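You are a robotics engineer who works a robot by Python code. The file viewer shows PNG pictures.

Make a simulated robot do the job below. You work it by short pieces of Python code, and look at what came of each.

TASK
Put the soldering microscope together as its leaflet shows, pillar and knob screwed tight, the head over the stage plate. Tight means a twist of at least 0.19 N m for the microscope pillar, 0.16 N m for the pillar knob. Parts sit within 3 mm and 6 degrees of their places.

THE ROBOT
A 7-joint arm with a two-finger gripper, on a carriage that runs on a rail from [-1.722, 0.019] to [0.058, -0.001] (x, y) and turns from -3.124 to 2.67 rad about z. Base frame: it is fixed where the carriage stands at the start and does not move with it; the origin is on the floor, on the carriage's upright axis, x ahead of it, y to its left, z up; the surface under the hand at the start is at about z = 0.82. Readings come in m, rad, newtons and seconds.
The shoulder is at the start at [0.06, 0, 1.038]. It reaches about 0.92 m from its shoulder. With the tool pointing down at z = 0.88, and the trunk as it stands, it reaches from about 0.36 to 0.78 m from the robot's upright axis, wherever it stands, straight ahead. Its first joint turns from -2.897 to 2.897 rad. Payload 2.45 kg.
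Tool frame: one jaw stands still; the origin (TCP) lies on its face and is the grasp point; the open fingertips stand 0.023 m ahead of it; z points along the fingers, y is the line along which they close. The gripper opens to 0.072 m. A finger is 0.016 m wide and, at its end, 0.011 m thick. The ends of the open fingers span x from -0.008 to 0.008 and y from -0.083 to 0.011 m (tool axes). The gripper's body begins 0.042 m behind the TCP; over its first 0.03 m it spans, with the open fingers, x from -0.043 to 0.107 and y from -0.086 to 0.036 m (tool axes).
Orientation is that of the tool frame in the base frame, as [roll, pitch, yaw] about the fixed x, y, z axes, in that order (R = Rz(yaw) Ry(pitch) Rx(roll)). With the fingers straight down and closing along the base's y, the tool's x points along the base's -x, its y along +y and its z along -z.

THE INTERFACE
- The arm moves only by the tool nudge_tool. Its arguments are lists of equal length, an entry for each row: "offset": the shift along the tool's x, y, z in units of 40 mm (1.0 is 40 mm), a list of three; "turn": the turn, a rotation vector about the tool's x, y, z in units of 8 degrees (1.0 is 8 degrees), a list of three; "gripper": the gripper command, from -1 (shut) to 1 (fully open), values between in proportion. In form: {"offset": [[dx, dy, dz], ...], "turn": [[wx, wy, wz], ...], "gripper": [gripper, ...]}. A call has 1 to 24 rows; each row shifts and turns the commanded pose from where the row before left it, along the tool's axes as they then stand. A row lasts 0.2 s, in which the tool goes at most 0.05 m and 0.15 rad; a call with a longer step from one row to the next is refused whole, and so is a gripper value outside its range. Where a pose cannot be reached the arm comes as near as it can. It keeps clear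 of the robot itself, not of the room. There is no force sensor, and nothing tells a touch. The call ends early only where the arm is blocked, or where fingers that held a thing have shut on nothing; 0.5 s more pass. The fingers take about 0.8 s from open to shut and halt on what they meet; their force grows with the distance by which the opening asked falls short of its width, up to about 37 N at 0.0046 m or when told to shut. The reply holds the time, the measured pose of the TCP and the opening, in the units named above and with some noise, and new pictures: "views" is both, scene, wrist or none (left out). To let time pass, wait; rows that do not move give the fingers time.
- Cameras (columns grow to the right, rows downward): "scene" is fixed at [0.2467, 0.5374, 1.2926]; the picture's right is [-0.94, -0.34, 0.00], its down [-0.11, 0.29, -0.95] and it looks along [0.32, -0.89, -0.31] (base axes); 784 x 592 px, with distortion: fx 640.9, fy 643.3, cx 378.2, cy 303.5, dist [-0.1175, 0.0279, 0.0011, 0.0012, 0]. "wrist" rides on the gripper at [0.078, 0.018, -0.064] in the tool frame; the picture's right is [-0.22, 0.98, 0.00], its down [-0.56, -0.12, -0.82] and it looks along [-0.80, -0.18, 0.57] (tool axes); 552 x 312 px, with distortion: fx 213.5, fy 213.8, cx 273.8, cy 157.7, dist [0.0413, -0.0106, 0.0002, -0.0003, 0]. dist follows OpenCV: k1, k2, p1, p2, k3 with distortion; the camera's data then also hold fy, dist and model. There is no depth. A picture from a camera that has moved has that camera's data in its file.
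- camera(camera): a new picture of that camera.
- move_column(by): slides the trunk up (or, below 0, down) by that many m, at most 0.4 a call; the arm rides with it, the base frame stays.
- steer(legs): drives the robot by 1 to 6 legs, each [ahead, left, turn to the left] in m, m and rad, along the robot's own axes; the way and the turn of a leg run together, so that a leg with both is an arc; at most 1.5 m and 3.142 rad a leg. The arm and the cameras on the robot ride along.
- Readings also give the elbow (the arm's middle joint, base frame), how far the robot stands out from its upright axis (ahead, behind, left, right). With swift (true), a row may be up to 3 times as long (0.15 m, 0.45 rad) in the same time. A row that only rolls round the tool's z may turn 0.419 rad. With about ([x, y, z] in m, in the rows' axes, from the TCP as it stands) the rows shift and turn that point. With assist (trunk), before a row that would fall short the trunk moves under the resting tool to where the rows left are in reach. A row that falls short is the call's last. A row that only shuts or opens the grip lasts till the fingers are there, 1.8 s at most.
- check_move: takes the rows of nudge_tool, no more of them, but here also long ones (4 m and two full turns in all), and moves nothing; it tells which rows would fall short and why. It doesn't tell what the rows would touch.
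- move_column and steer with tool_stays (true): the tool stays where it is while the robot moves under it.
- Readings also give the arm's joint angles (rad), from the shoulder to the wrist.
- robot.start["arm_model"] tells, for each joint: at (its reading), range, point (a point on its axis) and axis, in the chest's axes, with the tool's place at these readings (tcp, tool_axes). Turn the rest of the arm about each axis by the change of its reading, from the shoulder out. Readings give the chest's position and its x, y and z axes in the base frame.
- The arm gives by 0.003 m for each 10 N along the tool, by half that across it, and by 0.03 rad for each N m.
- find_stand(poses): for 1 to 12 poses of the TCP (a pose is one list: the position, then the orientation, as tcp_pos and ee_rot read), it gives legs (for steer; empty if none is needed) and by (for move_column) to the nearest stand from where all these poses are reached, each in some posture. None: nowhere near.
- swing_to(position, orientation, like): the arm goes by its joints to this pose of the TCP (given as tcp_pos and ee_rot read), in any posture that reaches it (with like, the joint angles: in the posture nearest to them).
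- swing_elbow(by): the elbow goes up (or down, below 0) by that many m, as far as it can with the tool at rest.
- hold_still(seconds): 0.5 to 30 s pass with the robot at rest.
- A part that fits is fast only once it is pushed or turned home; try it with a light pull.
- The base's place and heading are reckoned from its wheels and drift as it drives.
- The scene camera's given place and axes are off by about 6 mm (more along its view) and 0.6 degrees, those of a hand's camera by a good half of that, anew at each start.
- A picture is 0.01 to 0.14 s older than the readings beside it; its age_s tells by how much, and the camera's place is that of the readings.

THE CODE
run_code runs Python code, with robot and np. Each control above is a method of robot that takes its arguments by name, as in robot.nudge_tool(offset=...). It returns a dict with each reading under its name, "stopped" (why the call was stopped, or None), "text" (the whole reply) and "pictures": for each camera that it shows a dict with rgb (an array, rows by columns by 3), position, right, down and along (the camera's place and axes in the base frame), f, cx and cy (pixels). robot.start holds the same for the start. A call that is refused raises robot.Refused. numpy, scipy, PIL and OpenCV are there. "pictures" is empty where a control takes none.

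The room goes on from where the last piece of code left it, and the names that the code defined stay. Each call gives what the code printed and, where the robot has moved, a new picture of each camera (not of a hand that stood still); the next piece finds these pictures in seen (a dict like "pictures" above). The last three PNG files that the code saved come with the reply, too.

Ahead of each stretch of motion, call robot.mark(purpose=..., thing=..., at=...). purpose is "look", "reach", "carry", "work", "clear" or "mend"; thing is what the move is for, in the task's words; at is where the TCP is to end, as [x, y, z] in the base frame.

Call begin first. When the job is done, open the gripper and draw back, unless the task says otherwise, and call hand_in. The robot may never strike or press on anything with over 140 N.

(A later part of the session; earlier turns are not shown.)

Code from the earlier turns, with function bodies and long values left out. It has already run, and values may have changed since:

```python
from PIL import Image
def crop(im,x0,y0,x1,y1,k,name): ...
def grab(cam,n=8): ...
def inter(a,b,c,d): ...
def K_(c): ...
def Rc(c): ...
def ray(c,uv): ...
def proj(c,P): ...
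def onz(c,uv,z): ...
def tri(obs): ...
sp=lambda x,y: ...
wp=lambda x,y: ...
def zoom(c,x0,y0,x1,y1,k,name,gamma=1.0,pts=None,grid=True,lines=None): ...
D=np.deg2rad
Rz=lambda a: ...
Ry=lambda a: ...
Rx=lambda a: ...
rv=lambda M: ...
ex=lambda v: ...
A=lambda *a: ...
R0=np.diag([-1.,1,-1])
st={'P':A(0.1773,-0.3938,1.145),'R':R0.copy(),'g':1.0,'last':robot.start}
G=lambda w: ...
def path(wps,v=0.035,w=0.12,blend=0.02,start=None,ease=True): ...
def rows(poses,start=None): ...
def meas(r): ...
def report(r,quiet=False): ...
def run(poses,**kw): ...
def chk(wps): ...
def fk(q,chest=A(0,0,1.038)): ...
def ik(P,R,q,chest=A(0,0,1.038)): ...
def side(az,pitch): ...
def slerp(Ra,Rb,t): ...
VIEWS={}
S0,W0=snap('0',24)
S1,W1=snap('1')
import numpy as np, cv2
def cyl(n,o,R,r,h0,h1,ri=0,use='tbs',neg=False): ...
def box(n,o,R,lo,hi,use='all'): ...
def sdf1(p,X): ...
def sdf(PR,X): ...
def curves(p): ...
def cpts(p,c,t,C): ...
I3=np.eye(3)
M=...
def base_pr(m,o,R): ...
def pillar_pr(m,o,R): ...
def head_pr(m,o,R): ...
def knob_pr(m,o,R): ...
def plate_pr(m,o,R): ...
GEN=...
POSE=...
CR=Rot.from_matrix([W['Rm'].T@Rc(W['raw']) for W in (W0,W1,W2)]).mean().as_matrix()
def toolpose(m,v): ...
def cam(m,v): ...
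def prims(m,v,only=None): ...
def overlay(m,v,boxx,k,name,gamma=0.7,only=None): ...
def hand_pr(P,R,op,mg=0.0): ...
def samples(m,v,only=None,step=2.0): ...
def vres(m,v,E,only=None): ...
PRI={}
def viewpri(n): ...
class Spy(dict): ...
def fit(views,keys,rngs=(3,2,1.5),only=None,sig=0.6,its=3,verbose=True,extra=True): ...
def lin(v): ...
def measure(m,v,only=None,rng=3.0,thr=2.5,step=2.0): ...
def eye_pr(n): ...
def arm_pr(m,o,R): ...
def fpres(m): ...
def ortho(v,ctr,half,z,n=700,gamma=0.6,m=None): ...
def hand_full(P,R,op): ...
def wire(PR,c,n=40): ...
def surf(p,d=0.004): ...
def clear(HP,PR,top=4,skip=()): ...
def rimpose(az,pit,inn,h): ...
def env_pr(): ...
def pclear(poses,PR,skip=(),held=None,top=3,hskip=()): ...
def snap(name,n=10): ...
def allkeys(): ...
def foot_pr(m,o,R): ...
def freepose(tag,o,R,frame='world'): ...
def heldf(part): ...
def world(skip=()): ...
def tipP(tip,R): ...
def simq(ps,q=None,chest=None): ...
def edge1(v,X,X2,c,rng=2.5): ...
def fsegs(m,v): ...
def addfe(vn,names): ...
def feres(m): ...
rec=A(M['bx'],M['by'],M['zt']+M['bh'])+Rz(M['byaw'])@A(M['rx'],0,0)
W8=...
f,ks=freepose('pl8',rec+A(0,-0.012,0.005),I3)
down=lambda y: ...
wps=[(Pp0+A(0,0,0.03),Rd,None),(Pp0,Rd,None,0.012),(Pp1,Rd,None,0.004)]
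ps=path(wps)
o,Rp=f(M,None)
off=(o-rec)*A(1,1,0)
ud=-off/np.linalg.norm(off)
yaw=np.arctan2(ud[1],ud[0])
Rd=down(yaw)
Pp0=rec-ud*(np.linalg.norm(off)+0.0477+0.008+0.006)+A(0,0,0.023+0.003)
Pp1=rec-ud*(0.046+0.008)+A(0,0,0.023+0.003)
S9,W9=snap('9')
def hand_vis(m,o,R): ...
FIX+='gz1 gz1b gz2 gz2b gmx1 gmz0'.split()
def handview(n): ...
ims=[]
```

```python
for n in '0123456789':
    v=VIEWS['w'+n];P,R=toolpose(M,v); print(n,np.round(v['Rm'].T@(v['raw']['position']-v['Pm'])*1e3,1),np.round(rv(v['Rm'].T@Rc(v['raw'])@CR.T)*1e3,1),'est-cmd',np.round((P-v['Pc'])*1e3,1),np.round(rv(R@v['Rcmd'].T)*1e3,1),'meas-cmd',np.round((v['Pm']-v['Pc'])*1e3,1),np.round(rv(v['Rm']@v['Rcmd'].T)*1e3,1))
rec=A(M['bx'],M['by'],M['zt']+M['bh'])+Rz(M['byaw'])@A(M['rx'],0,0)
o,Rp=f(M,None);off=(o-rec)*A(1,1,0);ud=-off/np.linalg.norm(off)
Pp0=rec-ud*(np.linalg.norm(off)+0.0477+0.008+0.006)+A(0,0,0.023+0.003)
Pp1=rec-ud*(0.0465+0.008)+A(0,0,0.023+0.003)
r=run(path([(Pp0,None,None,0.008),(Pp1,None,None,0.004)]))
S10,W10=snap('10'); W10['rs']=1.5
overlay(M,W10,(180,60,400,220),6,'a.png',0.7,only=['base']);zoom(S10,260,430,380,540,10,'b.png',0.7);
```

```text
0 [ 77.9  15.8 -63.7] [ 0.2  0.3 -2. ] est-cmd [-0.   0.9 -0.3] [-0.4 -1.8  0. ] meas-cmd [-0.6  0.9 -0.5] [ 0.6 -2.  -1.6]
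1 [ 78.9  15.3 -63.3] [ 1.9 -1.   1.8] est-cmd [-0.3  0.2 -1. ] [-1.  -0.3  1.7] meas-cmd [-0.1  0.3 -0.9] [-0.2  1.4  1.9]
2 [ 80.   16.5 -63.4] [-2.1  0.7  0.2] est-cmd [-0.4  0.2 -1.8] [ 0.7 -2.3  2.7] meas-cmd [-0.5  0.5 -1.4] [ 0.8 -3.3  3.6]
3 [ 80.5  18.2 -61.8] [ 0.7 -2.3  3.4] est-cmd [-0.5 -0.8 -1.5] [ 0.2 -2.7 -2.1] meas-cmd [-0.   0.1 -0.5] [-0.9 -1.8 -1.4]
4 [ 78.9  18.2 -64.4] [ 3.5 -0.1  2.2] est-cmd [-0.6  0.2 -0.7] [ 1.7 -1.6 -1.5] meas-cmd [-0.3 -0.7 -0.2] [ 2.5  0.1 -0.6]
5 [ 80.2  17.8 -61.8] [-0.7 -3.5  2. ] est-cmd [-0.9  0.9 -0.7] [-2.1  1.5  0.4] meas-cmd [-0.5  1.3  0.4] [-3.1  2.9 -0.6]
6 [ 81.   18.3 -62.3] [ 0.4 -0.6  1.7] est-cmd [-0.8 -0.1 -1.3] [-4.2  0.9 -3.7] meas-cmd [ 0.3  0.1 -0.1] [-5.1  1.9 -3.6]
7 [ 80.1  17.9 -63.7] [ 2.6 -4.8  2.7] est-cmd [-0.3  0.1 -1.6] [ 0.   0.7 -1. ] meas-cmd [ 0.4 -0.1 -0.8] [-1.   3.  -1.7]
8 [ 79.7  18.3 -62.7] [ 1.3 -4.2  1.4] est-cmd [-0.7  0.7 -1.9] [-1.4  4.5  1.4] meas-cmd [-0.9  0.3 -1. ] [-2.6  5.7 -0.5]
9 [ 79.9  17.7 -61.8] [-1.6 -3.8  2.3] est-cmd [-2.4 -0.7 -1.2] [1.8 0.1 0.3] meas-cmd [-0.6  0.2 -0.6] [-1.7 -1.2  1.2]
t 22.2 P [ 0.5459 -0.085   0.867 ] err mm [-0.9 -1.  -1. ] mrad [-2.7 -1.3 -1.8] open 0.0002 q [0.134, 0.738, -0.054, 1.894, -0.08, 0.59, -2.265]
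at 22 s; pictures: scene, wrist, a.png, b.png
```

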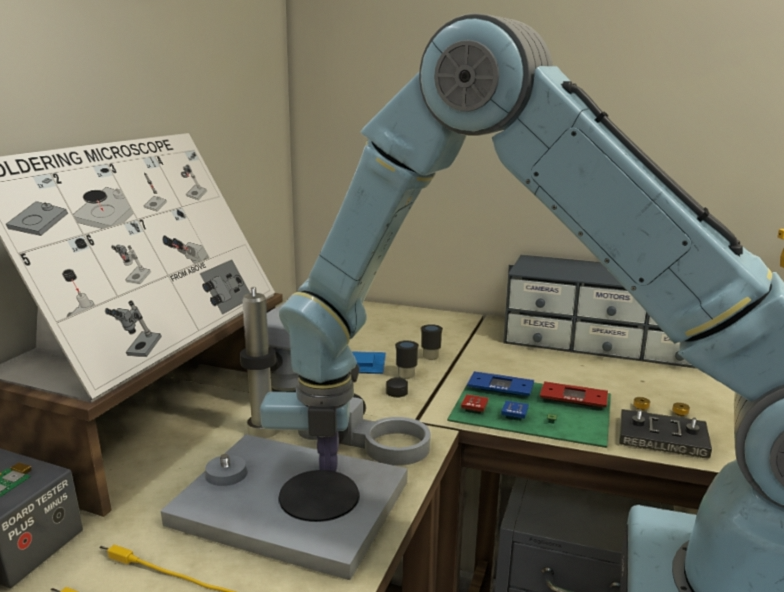

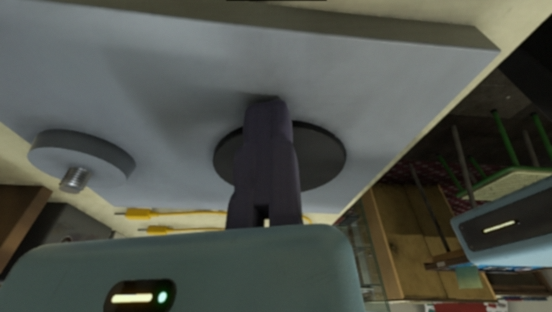

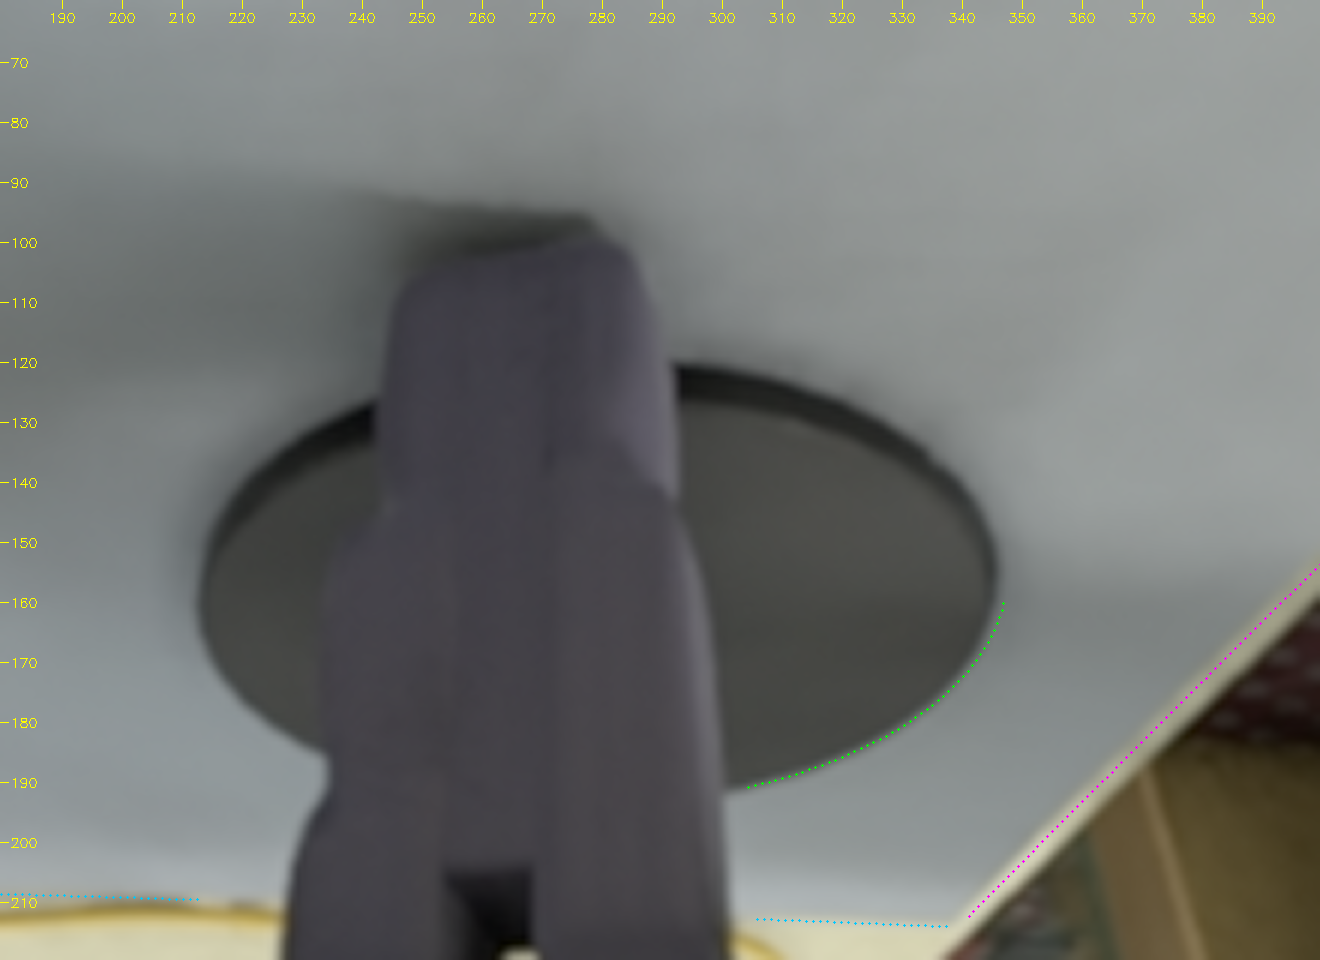

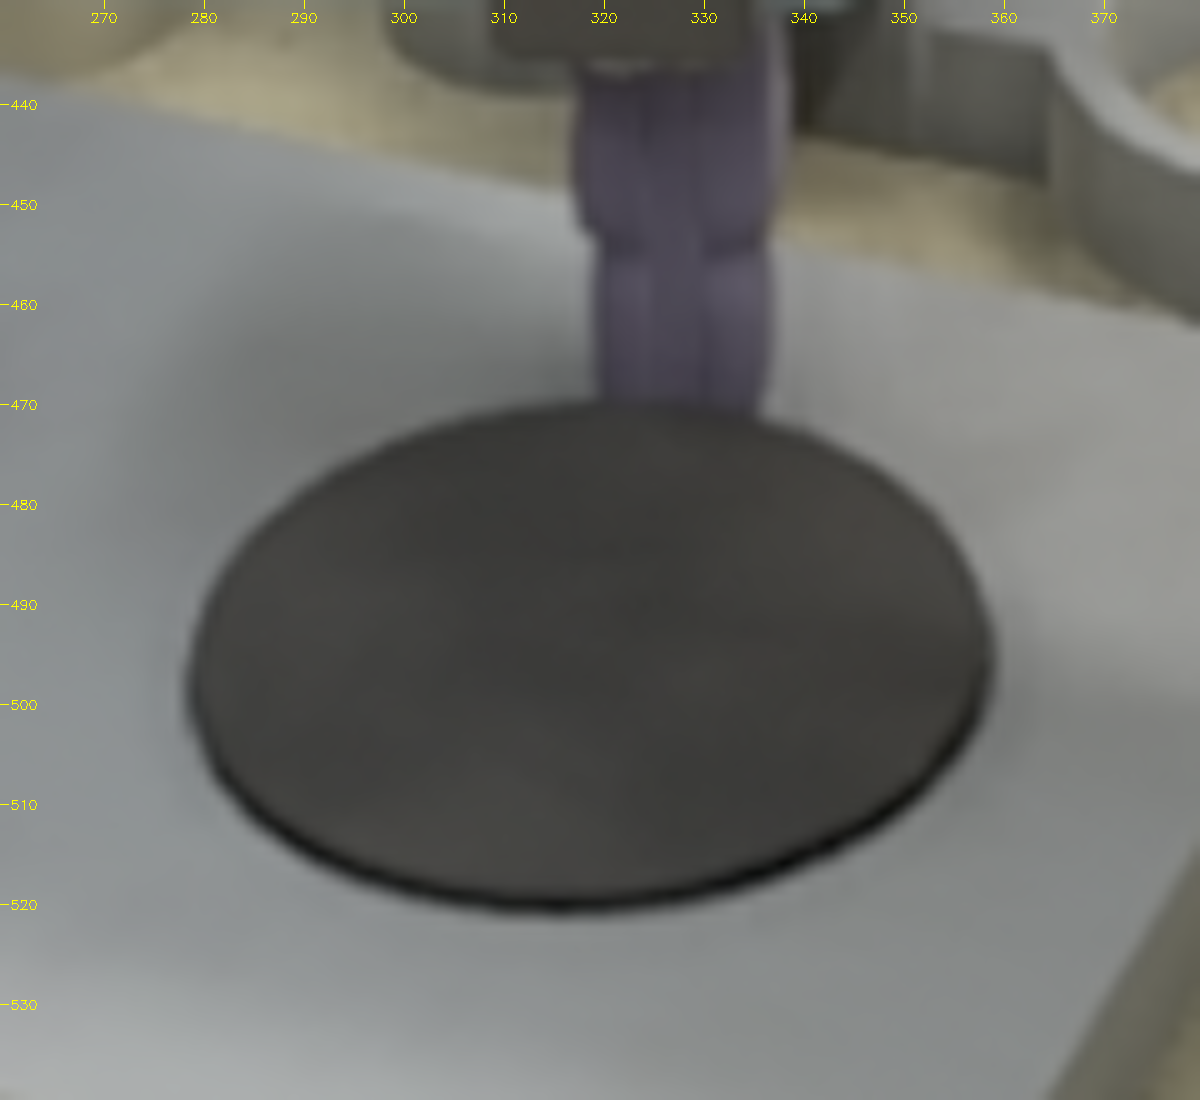

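```python
f,ks=freepose('pl10',rec+A(0,-0.001,0.003),Rx(-0.03))
POSE['plate']=f; S10['pose']['plate']=f; W10['pose']['plate']=f
S10['skip']=['recess'];W10['skip']=['recess']; handview('10')
fit(['w10','s10'],viewpri('10')+ks,rngs=(2,1.5,1.2),verbose='all')
o,Rp=f(M,None);print(o-rec,Rp[:,2]); P,R=toolpose(M,W10); print((P-st['P'])*1e3,(P-rec)@ud+0.008,P[2]-0.023-rec[2])
overlay(M,W10,(180,60,400,220),6,'a.png',0.7);overlay(M,S10,(260,430,380,540),10,'b.png',0.7);
```

```text
w10 n830 med0.26; s10 n1240 med0.14
v10_0=0.3(0.1) v10_1=0.3(0.0) v10_2=-0.0(0.1) v10_3=0.7(0.7) v10_4=-0.5(0.7) v10_5=0.6(0.5) pl10_0=0.5(0.1) pl10_1=-0.3(0.1) pl10_2=0.9(0.1) pl10_3=-2.6(3.2) pl10_4=-14.4(3.2) pl10_5=15.0(17.5)
[ 0.0005 -0.0013  0.0039] [-0.0149  0.0325  0.9994]
[-2.713  -1.6148 -0.7374] -0.047329207019317934 0.0022625817181788355
at 22 s; pictures: a.png, b.png
```

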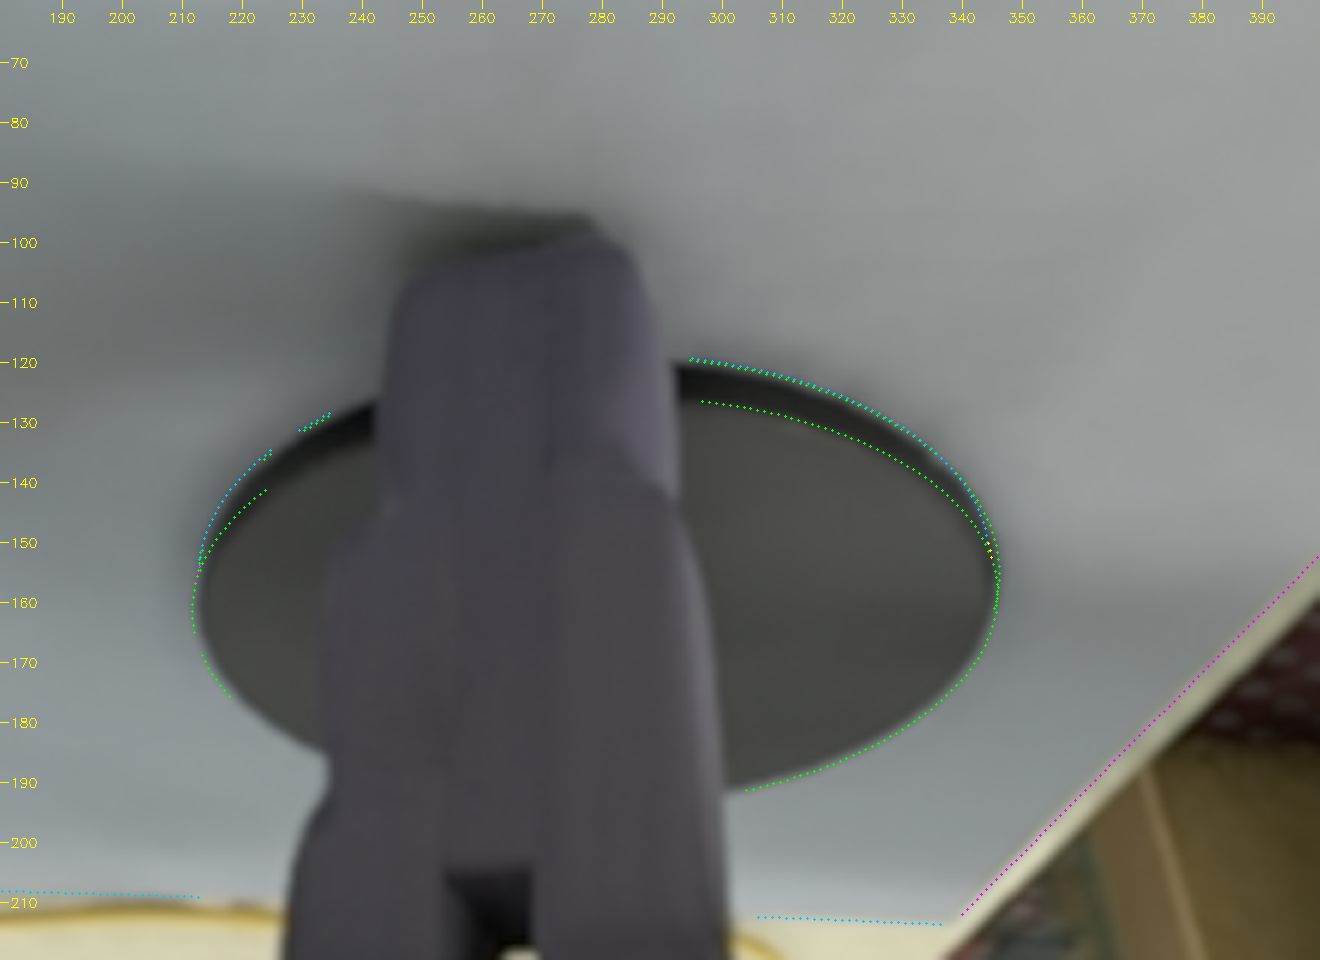

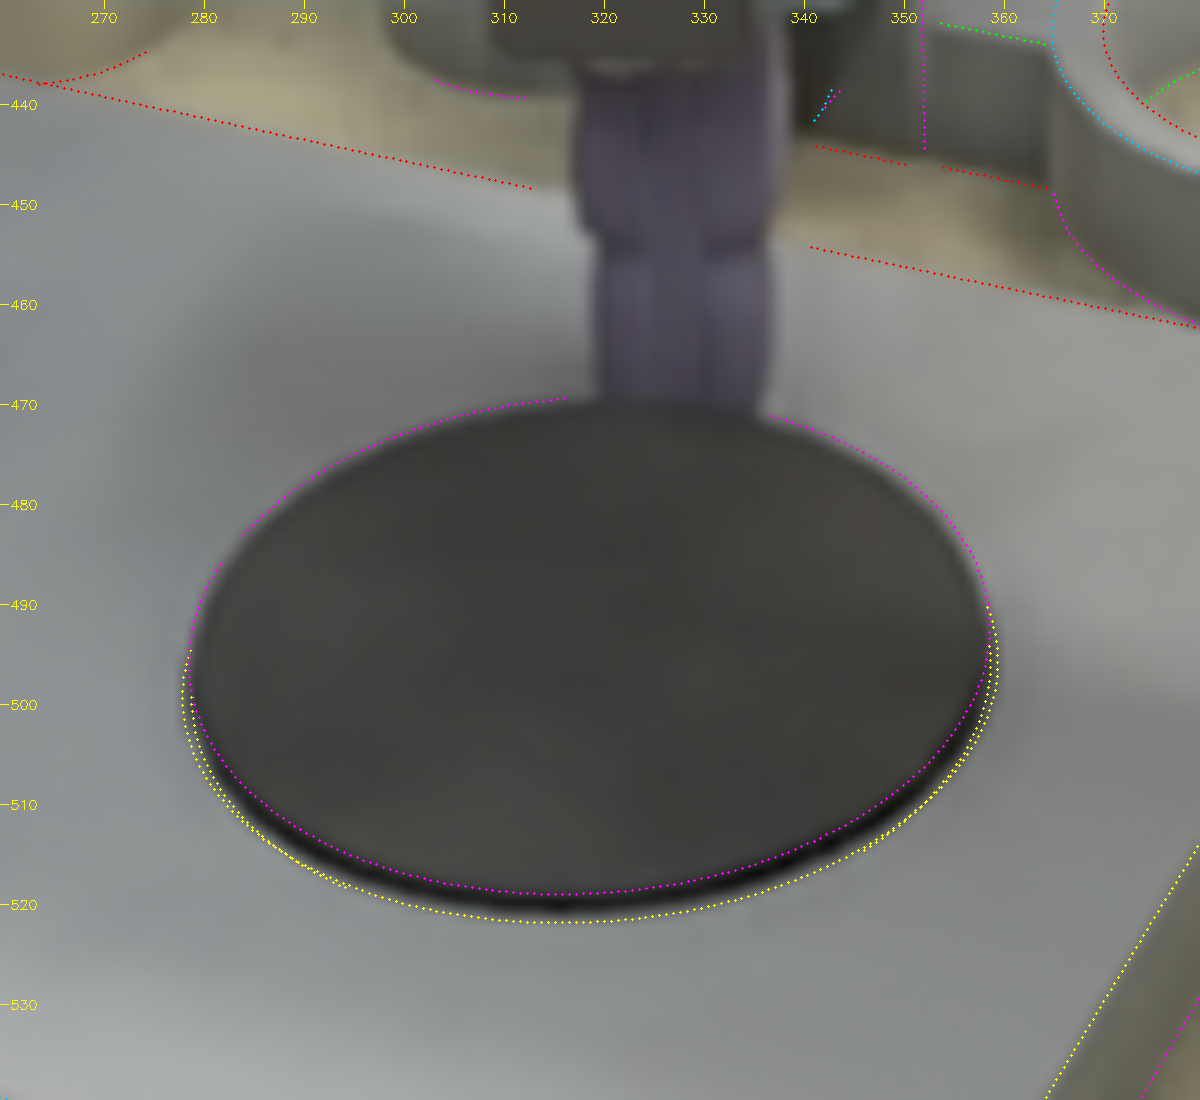

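```python
P=st['P'].copy();R=st['R']
ps=[(P+ud*0.0017,R,-1.),(P+ud*0.0017,R,-1.),(P+ud*0.0017,R,-1.),(P-ud*0.001,R,-1.),(P-ud*0.001+A(0,0,0.004),R,-1.),(P+ud*0.001+A(0,0,0.009),R,-1.),(P+ud*0.012+A(0,0,0.010),R,-1.),(P+ud*0.026+A(0,0,0.008),R,-1.),(P+ud*0.034+A(0,0,0.006),R,-1.)]
r=run(ps)
S11,W11=snap('11'); W11['rs']=1.5
f,ks=freepose('pl11',rec+A(0,0,0.0025),I3)
POSE['plate']=f; S11['pose']['plate']=f; W11['pose']['plate']=f
S11['skip']=['recess'];W11['skip']=['recess']; handview('11')
fit(['w11','s11'],viewpri('11')+ks,rngs=(2,1.5,1.2),verbose='all')
o,Rp=f(M,None);print(o-rec,Rp[:,2]); P,R=toolpose(M,W11); print((P-st['P'])*1e3,(P-rec)@ud+0.008,P[2]-0.023-rec[2])
overlay(M,W11,(180,60,400,220),6,'a.png',0.7);overlay(M,S11,(260,430,380,540),10,'b.png',0.7);
```

```text
t 24.4 P [ 0.5367 -0.0521  0.874 ] err mm [-0.9 -0.8 -0. ] mrad [-2.7 -1.3 -1.8] open 0.0002 q [0.068, 0.707, -0.054, 1.944, -0.075, 0.569, -2.194] 
w11 n623 med0.37; s11 n1174 med0.17
v11_0=-0.1(0.1) v11_1=1.2(0.2) v11_2=0.6(0.1) v11_3=0.2(0.7) v11_4=-0.2(0.9) v11_5=1.7(1.0) pl11_0=-0.3(0.1) pl11_1=1.0(0.2) pl11_2=-1.0(0.1) pl11_3=-20.9(3.4) pl11_4=-9.5(3.9) pl11_5=-34.6(19.1)
[-0.0003  0.001   0.0015] [-0.0092  0.021   0.9997]
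[-2.7471 -0.8951 -0.8004] -0.012626680595737811 0.008199617366777434
at 24 s; pictures: scene, wrist, a.png, b.png
```

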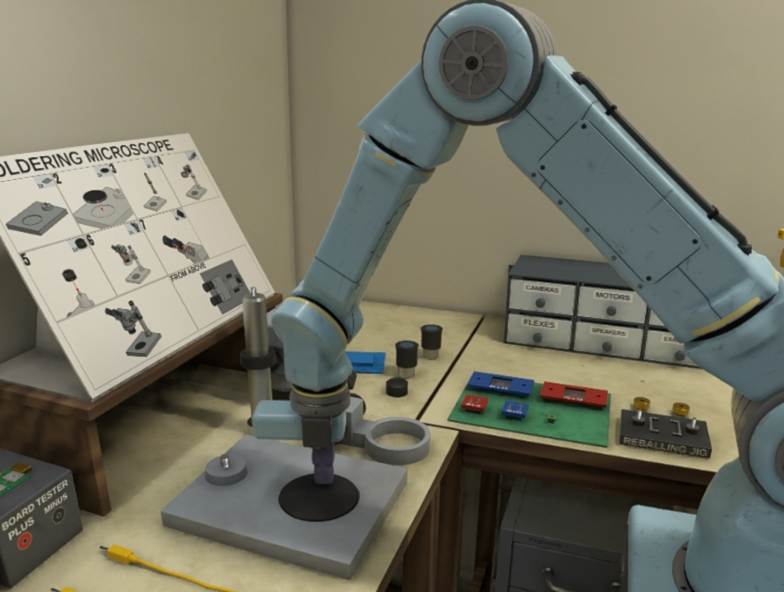

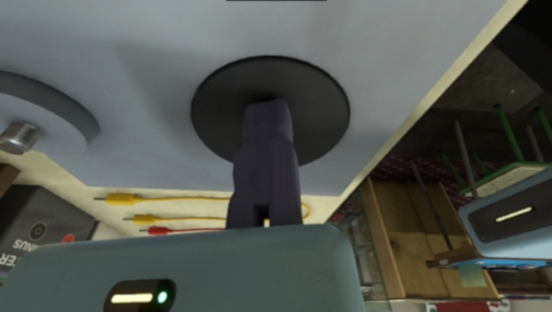

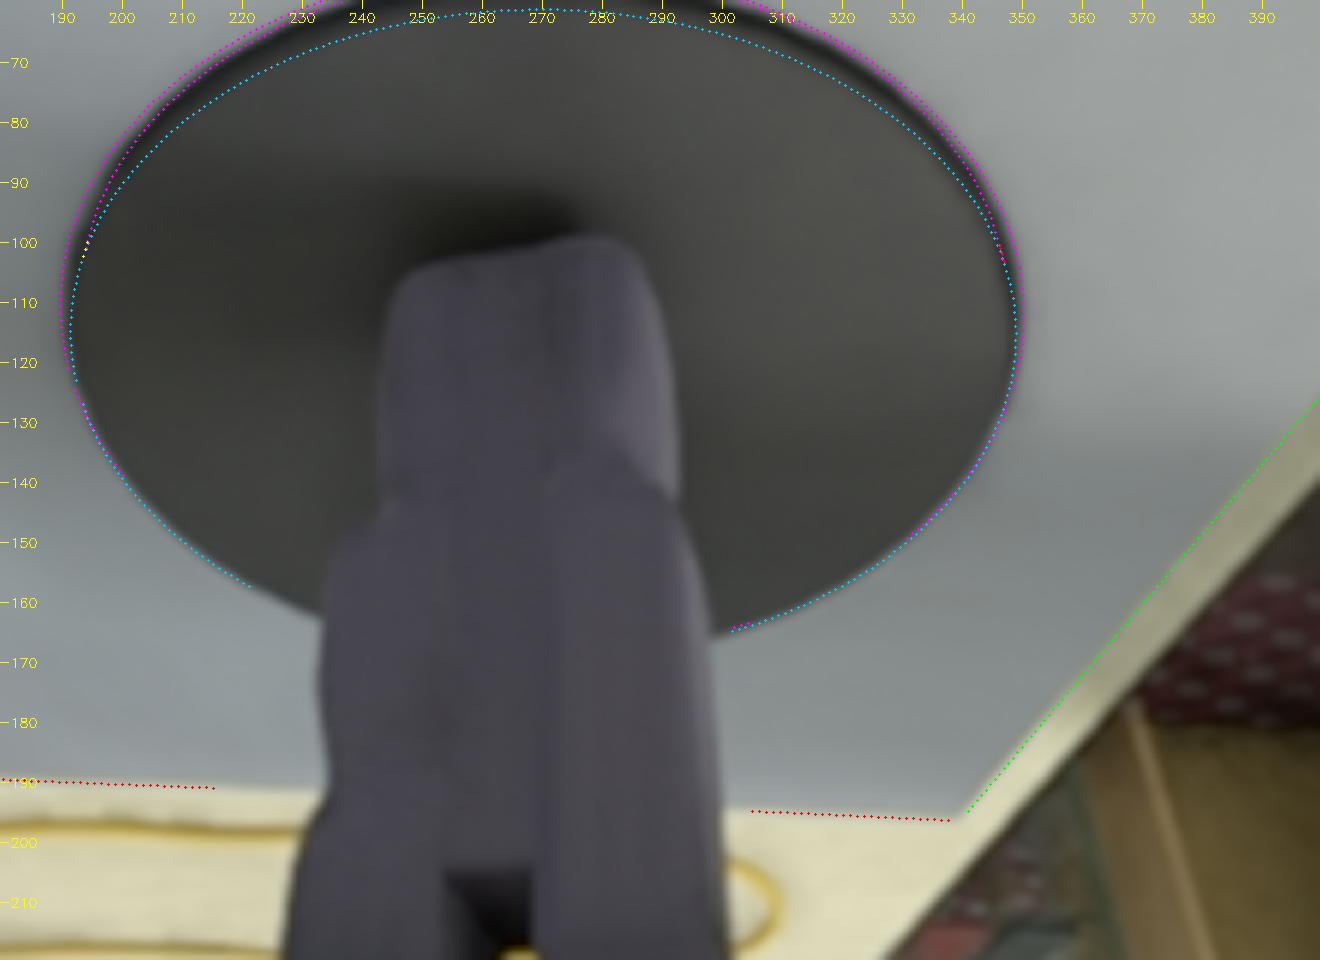

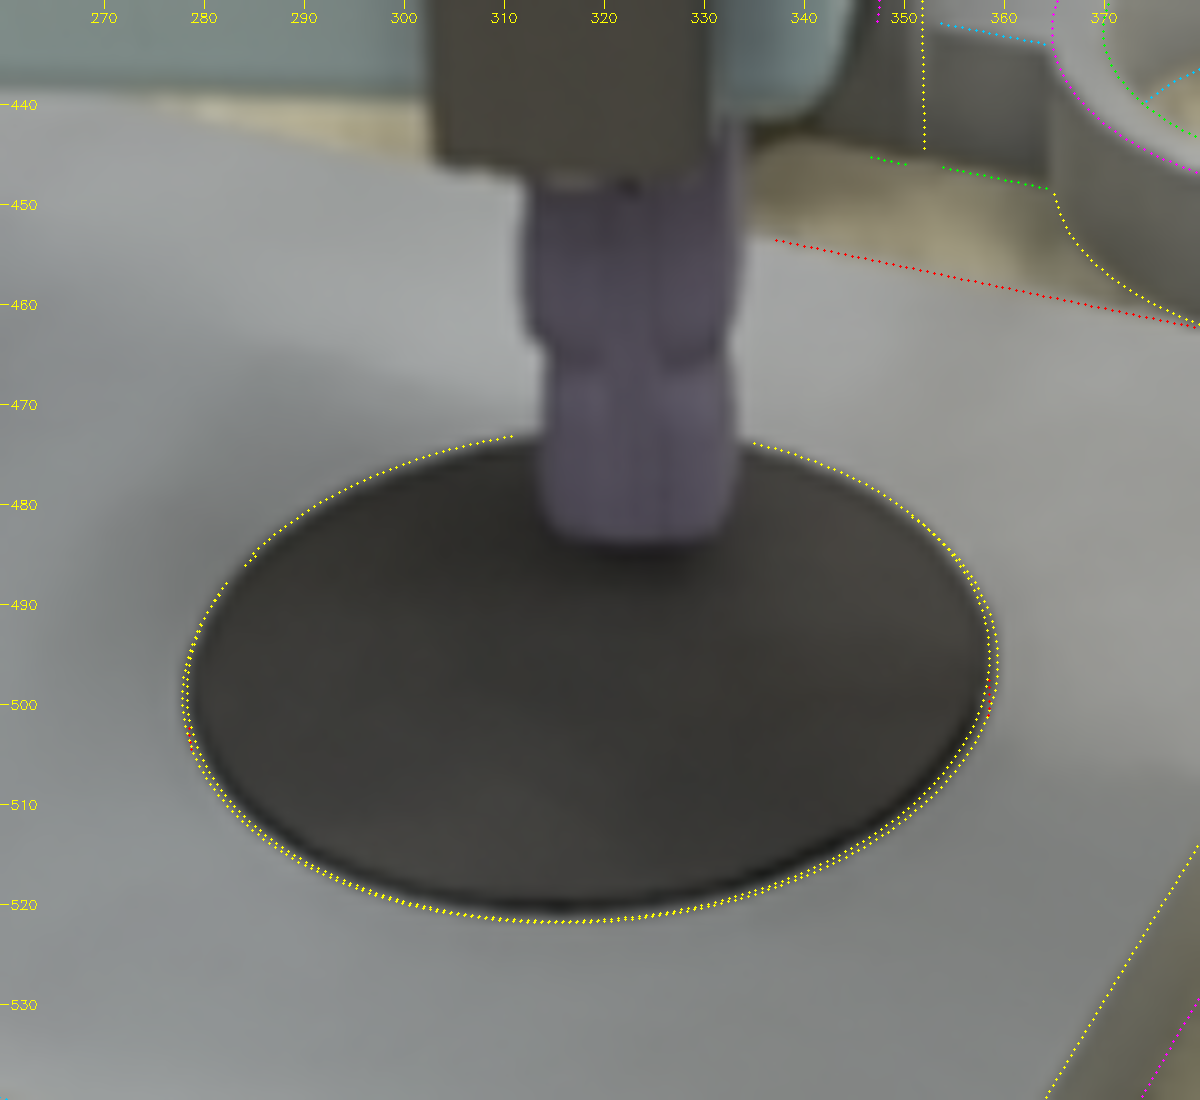

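```python
P=st['P'].copy()
Pp=P+A(0,0,-0.010)
robot.mark(purpose='work',thing='stage plate',at=Pp.tolist())
r=run(path([(Pp,None,None,0.004)]))
S12,W12=snap('12'); W12['rs']=1.5
M.update(dzz=0.002,ddx=0.,ddy=0.)
def basepose(m,T=None): return POSE['base'](m,T)
def plate_in(bp):
    def f(m,T):
        o,R=bp(m,T); return o+R@A(m['rx']+m['ddx'],m['ddy'],m['bh']+m['dzz']),R
    return f
POSE['plate']=plate_in(POSE['base'])
for v in (S11,W11,S12,W12): v['pose']['plate']=POSE['plate']; v['skip']=['recess',('plate','b')]
handview('12')
BASEV=['s0','w0','w1','w2','w3','w4','w7','w8','w9','s9','w10','w11','w12','s12','h0','h1','h9','h10','h11','h12']
fit(BASEV,allkeys(),rngs=(2,1.5,1.2),verbose='all')
for n in ['9','10','11','12']:
    v=VIEWS['w'+n];P,R=toolpose(M,v); print(n,'est-cmd',np.round((P-v['Pc'])*1e3,1),np.round(rv(R@v['Rcmd'].T)*1e3,1),'meas-cmd',np.round((v['Pm']-v['Pc'])*1e3,1),'tip',P[2]-.023-M['zt']-M['bh'])
overlay(M,W12,(0,0,552,230),2.8,'a.png',0.7);
```

```text
t 25.5 P [ 0.5381 -0.0519  0.8677] err mm [ 0.5 -0.6  3.7] mrad [-2.4 -2.4 -1.8] open 0.0002 q [0.072, 0.721, -0.051, 1.941, -0.072, 0.555, -2.19] 
s0 n1769 med0.14; w0 n909 med0.12; w1 n1494 med0.15; w2 n917 med0.24; w3 n326 med0.19; w4 n217 med0.12; w7 n486 med0.12; w8 n728 med0.19; w9 n885 med0.13; s9 n1387 med0.13; w10 n827 med0.26; w11 n521 med0.16; w12 n524 med0.13; s12 n1168 med0.16; h0 n45 med0.44; h1 n41 med0.30; h9 n52 med0.22; h10 n55 med0.25; h11 n58 med0.20; h12 n56 med0.20; x n60 med0.35
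zt=819.8(0.3) bx=572.4(0.2) by=-32.1(0.3) byaw=-12.0(0.8) bl=119.6(0.1) bw=94.6(0.1) bh=21.6(0.1) sx=89.2(0.1) bossr=25.9(0.1) bossh=13.3(0.1) rx=-40.1(0.1) rr=48.5(0.1) px=692.6(0.3) py=-178.5(0.3) pfr=22.8(0.1) pfh=17.1(0.2) pr=15.9(0.1) pcr=25.2(0.2) pc0=109.8(0.2) pc1=130.2(0.2) ax=620.1(0.3) ay=-204.5(0.2) ayaw=-12.0(1.2) asr=24.8(0.1) asi=16.3(0.2) ah=55.4(0.1) ab0=-69.0(0.2) abw=20.9(0.1) abh=55.0(0.1) anw=19.8(0.2) anh=23.2(0.2) arx=-129.8(0.2) aro=45.7(0.1) ari=38.5(0.1) arh=23.6(0.1) akx=-44.7(0.2) akz=29.8(0.1) akr=20.8(0.1) akw=42.1(0.1) hx=705.8(0.3) hy=-288.5(0.3) hyaw=-12.7(2.6) h0r=28.5(0.1) h0=35.6(0.2) h1r=38.0(0.2) h1=61.6(0.2) h2r=43.1(0.3) tx=-65.7(0.3) ty=32.1(0.1) tz=173.3(0.2) ta=777.2(9.4) tr=18.9(0.1) tl=25.5(0.3) hkz=90.8(0.5) hkr=18.6(0.6) hkw=53.1(0.4) hkx=-3.3(0.8) kx=546.1(0.3) ky=-366.9(0.2) kr=18.6(0.1) kh=17.6(0.1) e1x=551.5(0.3) e1y=-436.6(0.3) e2x=533.0(0.3) e2y=-529.6(0.4) ebr=14.9(0.2) ebh=21.5(0.2) er=19.0(0.1) eh=57.3(0.2) etr=20.6(0.1) elr=15.9(0.2) dx=646.9(0.5) dy=-456.9(0.4) dz=18.1(0.2) dr=48.0(0.1) dt=5.1(0.1) fx=647.2(4.2) fy=-457.4(4.2) fyaw=275.2(3.4) fa=44.6(4.2) fb=45.2(4.2) s0=-0.9(0.7) s1=10.5(0.7) s2=6.7(0.6) s3=9.9(0.4) s4=2.4(0.4) s5=0.0(0.7) w0=-1.4(0.2) w1=5.1(0.2) w2=2.5(0.3) w3=0.5(0.6) w4=-8.1(0.6) w5=-0.6(0.8) v0_0=-0.3(0.3) v0_1=-0.3(0.4) v0_2=-0.5(0.3) v0_3=0.0(0.8) v0_4=0.5(0.8) v0_5=-1.0(0.7) v1_0=-0.5(0.2) v1_1=0.4(0.3) v1_2=-0.4(0.2) v1_3=0.9(0.7) v1_4=1.0(0.8) v1_5=0.4(0.7) v2_0=1.1(0.2) v2_1=0.3(0.2) v2_2=0.4(0.2) v2_3=-0.9(0.8) v2_4=-0.5(1.1) v2_5=-0.8(0.9) elh=59.9(0.2) ak0=27.3(0.2) fo=1.2(0.2) fw=7.8(0.1) ftz=23.4(0.3) fy0=0.6(0.2) v3_0=0.6(0.3) v3_1=0.1(0.2) v3_2=1.7(0.2) v3_3=-0.2(1.1) v3_4=3.1(1.1) v3_5=-1.0(1.2) v4_0=0.4(0.3) v4_1=-0.7(0.2) v4_2=0.7(0.2) v4_3=1.7(1.1) v4_4=1.3(1.3) v4_5=0.4(1.4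) v5_0=0.4(0.5) v5_1=0.4(0.5) v5_2=1.1(0.5) v5_3=-1.1(1.5) v5_4=1.3(1.5) v5_5=-1.1(1.5) pl5_0=0.0(10.0) pl5_1=0.0(10.0) pl5_2=0.0(10.0) pl5_3=0.0(100.0) pl5_4=0.0(100.0) pl5_5=0.0(100.0) v6_0=0.9(0.5) v6_1=0.5(0.5) v6_2=1.3(0.5) v6_3=-0.2(1.5) v6_4=0.9(1.5) v6_5=0.1(1.5) pl6_0=-0.9(1.7) pl6_1=0.5(0.7) pl6_2=1.3(3.4) pl6_3=-23.3(4.3) pl6_4=0.1(99.8) pl6_5=-1.8(7.9) v7_0=0.9(0.3) v7_1=-0.6(0.2) v7_2=0.4(0.3) v7_3=0.4(1.2) v7_4=3.3(1.4) v7_5=-1.5(1.1) v8_0=1.3(0.3) v8_1=-0.0(0.3) v8_2=1.3(0.2) v8_3=0.3(1.0) v8_4=2.7(1.0) v8_5=-1.9(0.8) pl8_0=5.2(0.3) pl8_1=-3.2(0.3) pl8_2=-0.1(0.3) pl8_3=0.7(2.5) pl8_4=-2.2(2.7) pl8_5=-102.5(15.3) v9_0=0.3(0.2) v9_1=0.4(0.2) v9_2=0.7(0.2) v9_3=-0.6(0.9) v9_4=-1.3(0.8) v9_5=0.4(0.7) gr1=31.5(0.2) gr2=34.8(0.2) gmx=-42.7(0.2) gmy0=-15.7(0.2) gmy1=16.3(0.2) gmz=-49.2(0.4) v10_0=0.9(0.2) v10_1=0.4(0.2) v10_2=-0.2(0.2) v10_3=-0.1(0.9) v10_4=-0.6(0.8) v10_5=-0.4(0.8) pl10_0=0.2(0.3) pl10_1=1.0(0.5) pl10_2=-0.7(0.4) pl10_3=-10.3(5.6) pl10_4=-13.7(6.2) pl10_5=-8.9(97.2) v11_0=0.6(0.2) v11_1=1.3(0.2) v11_2=0.4(0.2) v11_3=-0.8(0.9) v11_4=-0.2(0.8) v11_5=0.9(1.0) pl11_0=0.0(10.0) pl11_1=0.0(10.0) pl11_2=0.0(10.0) pl11_3=0.0(100.0) pl11_4=0.0(100.0) pl11_5=0.0(100.0) v12_0=1.0(0.2) v12_1=0.4(0.2) v12_2=0.6(0.2) v12_3=-0.9(0.9) v12_4=-1.2(0.8) v12_5=2.8(1.0) dzz=0.9(0.1) ddx=0.0(0.1) ddy=1.0(0.1)
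9 est-cmd [-1.7 -0.7 -1.3] [ 0.8  0.2 -0.7] meas-cmd [-0.6  0.2 -0.6] tip 0.022836814660551326
10 est-cmd [-2.1 -1.6 -0.9] [ 1.  -1.8 -1. ] meas-cmd [-0.9 -1.  -1. ] tip 0.002702465865372934
11 est-cmd [-2.  -0.8 -1. ] [-1.  -1.8 -1.2] meas-cmd [-0.9 -0.8 -0. ] tip 0.00860708733224081
12 est-cmd [-1.3 -0.9  3.1] [ 0.1 -1.8 -0.3] meas-cmd [ 0.5 -0.6  3.7] tip 0.0026977506441794377
at 26 s; pictures: scene, wrist, a.png
```

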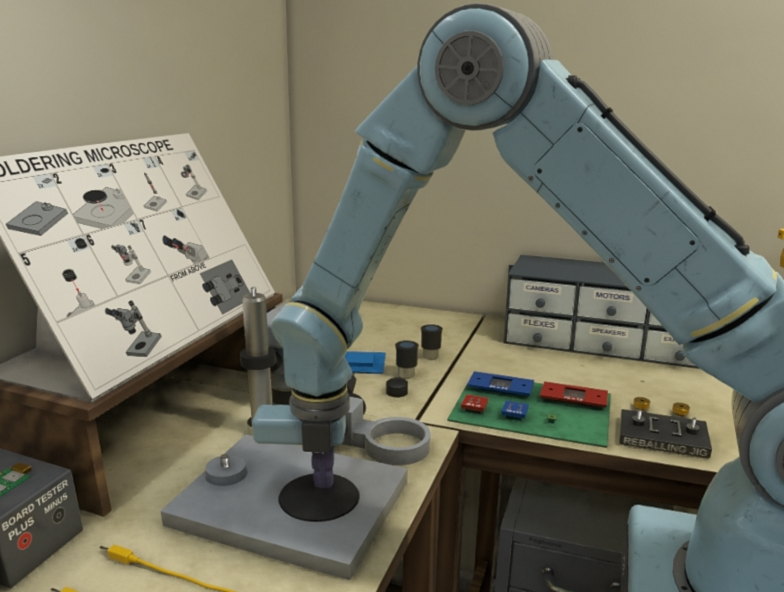

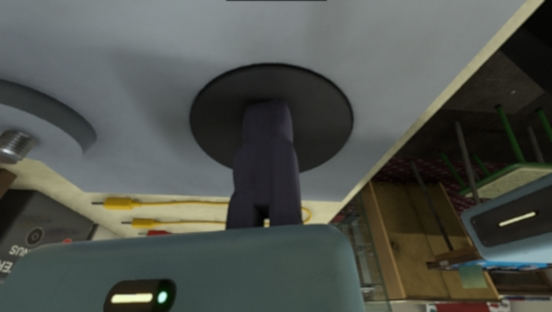

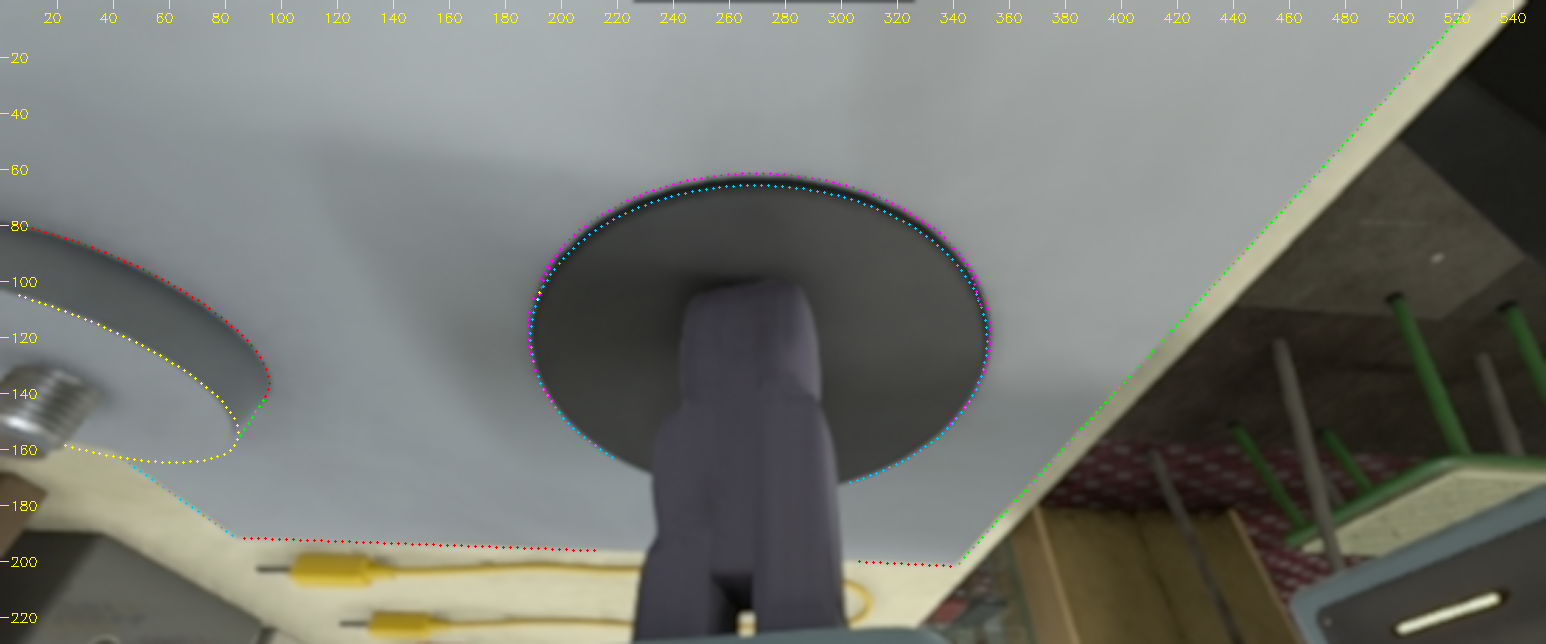

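```python
def wiren(v,names,m=None,n=60):
    m=m or M; PR=[dict(p,use='tbs' if p['k']=='c' else 'all') for p in prims(m,v) if p['n'] in names]; return wire(PR,cam(m,v),n)
def around(v,X,h,k,names=(),gamma=0.7,lines=None):
    u=proj(cam(M,v),X).astype(int); H,W=v['rgb'].shape[:2]; x0=int(np.clip(u[0]-h,0,W-2*h)); y0=int(np.clip(u[1]-h,0,H-2*h))
    return zoom(v,x0,y0,x0+2*h,y0+2*h,k,None,gamma,lines=(wiren(v,names) if names else [])+(lines or []))
def studP(m=None):
    m=m or M;o,R=POSE['base'](m,None); return o+R@A(m['sx'],0,m['bh']+m['bossh'])
M.update(studr=0.006,studh=0.014,ph=0.213,psh=0.013,psr=0.004)
Image.fromarray(np.hstack([around(v,studP()+A(0,0,.007),20,10,['stud']) for v in (S0,W9,W10)]+[around(W11,studP()+A(0,0,.007),25,8,['stud'])])).save('a.png')
pt=A(M['px'],M['py'],M['zt']+0.213)
Image.fromarray(np.hstack([around(v,pt,20,12,['pstud','ptop']) for v in (S0,W1,W8)])).save('b.png')
print(studP())
```

```text
[ 0.6615 -0.0332  0.8547]
at 26 s; pictures: a.png, b.png
```

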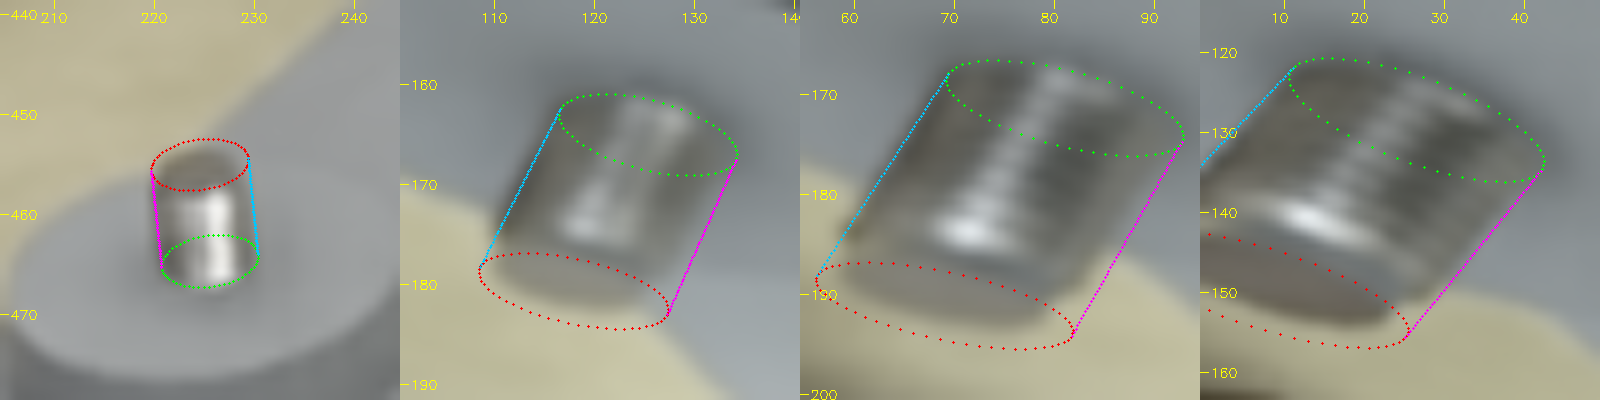

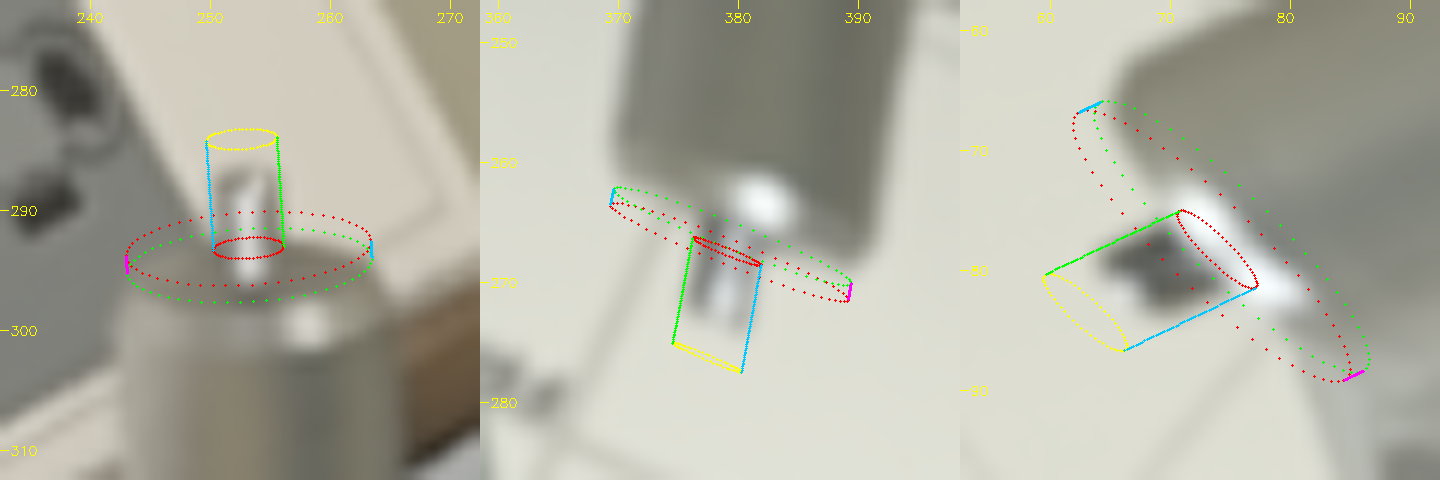

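```python
M.update(studr=0.006,studh=0.0135,ph=0.2095,psh=0.012,psr=0.004)
YP=D(112); Rp_=down(YP)
pil=A(M['px'],M['py'],M['zt']+M['ph']-0.022)
Pgr=pil+Rp_[:,1]*0.0165
wps=[(A(0.56,-0.065,0.98),down(D(108)),G(0.02)),(A(0.62,-0.11,1.065),Rp_,G(0.045)),(pil+Rp_[:,1]*0.024+A(0,0,0.052),Rp_,G(0.05),0.025)]
ps=path(wps,blend=0.03); pclear(ps,world()); 
Q=simq(ps+path([(Pgr,None,None),(Pgr+A(0,0,.06),None,None),(studP()+A(-.01,-.01,0.21),down(D(135)),None)],start=ps[-1]));print(Q[[len(ps)-1,-1]])
```

```text
[ 0.539 -0.052  0.871] f1-plate 6.1, f2-plate 6.1, f1-base 7.0
[ 0.543 -0.055  0.893] f1-plate 27.5, f2-plate 27.5, f1-base 28.4
[ 0.549 -0.059  0.925] f1-plate 59.9, f2-plate 59.9, f1-base 60.8
[ 0.557 -0.063  0.958] cam-head 68.1, f2-base 73.2, f1-base 83.2
[ 0.568 -0.071  0.988] cam-head 73.6, cam-pillar 87.7, body-pillar 91.3
[ 0.584 -0.083  1.014] cam-pillar 70.5, cam-head 77.2, body-shelf 80.4
[ 0.602 -0.097  1.04 ] cam-pillar 60.7, body-pillar 67.6, strut-pillar 74.9
[ 0.619 -0.112  1.057] body-pillar 59.9, f2b-pillar 62.5, f2-pillar 65.0
[ 0.633 -0.13   1.063] f2b-pillar 41.2, f2-pillar 43.7, f1b-pillar 51.6
[ 0.646 -0.15   1.062] f2-pillar 22.6, f1-pillar 32.1, f2b-pillar 32.2
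[ 0.659 -0.17   1.061] f2-pillar 10.3, f1-pillar 14.7, f2b-pillar 19.3
[ 0.667 -0.183  1.06 ] f1-pillar 9.3, f2-pillar 9.3, f2b-pillar 20.7
[ 0.67  -0.187  1.059] f1-pillar 9.0, f2-pillar 10.1, f1b-pillar 20.1
[[ 0.2653  0.7979 -0.0705  1.0582 -0.3956  1.531  -2.7321  0.    ]
 [ 0.0948  0.6619  0.0368  1.3038 -0.4199  1.3908 -2.808   0.    ]]
at 26 s; pictures: none, as the robot has not moved
```

```python
robot.mark(purpose='reach',thing='microscope pillar',at=Pgr.tolist())
wps[-1]=(pil+Rp_[:,1]*0.024+A(0,0,0.048),Rp_,G(0.05),0.025)
r=run(path(wps,blend=0.03))
S13,W13=snap('13'); W13['rs']=1.5; handview('13')
for v in (S13,W13): v['skip']=['recess',('plate','b')]
def est(n):
    v=VIEWS['w'+n];P,R=toolpose(M,v); print(n,'est-cmd',np.round((P-v['Pc'])*1e3,1),np.round(rv(R@v['Rcmd'].T)*1e3,1),'meas-cmd',np.round((v['Pm']-v['Pc'])*1e3,1),'cam-cmd',np.round((v['T0'][0]-v['Pc'])*1e3,1)); return P-v['Pc']
fit(['w13','h13'],viewpri('13'),rngs=(3,2,1.5),verbose='all',extra=False); e=est('13')
overlay(M,W13,(0,0,552,230),2.8,'a.png',0.7);
```

```text
t 28.6 P [ 0.6691 -0.1871  1.0552] err mm [-1.2  0.4 -0.1] mrad [-2.5  0.7 -2.2] open 0.0488 q [0.258, 0.798, -0.082, 1.07, -0.384, 1.518, -2.73] 
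w13 n739 med0.19; h13 n50 med0.42
v13_0=1.6(0.1) v13_1=-0.3(0.1) v13_2=0.3(0.3) v13_3=-0.8(0.8) v13_4=-0.1(0.7) v13_5=1.0(0.7)
13 est-cmd [-1.5 -1.   0. ] [-0.7  0.6 -1.5] meas-cmd [-1.2  0.4 -0.1] cam-cmd [-3.  -0.7 -0.2]
at 29 s; pictures: scene, wrist, a.png
```

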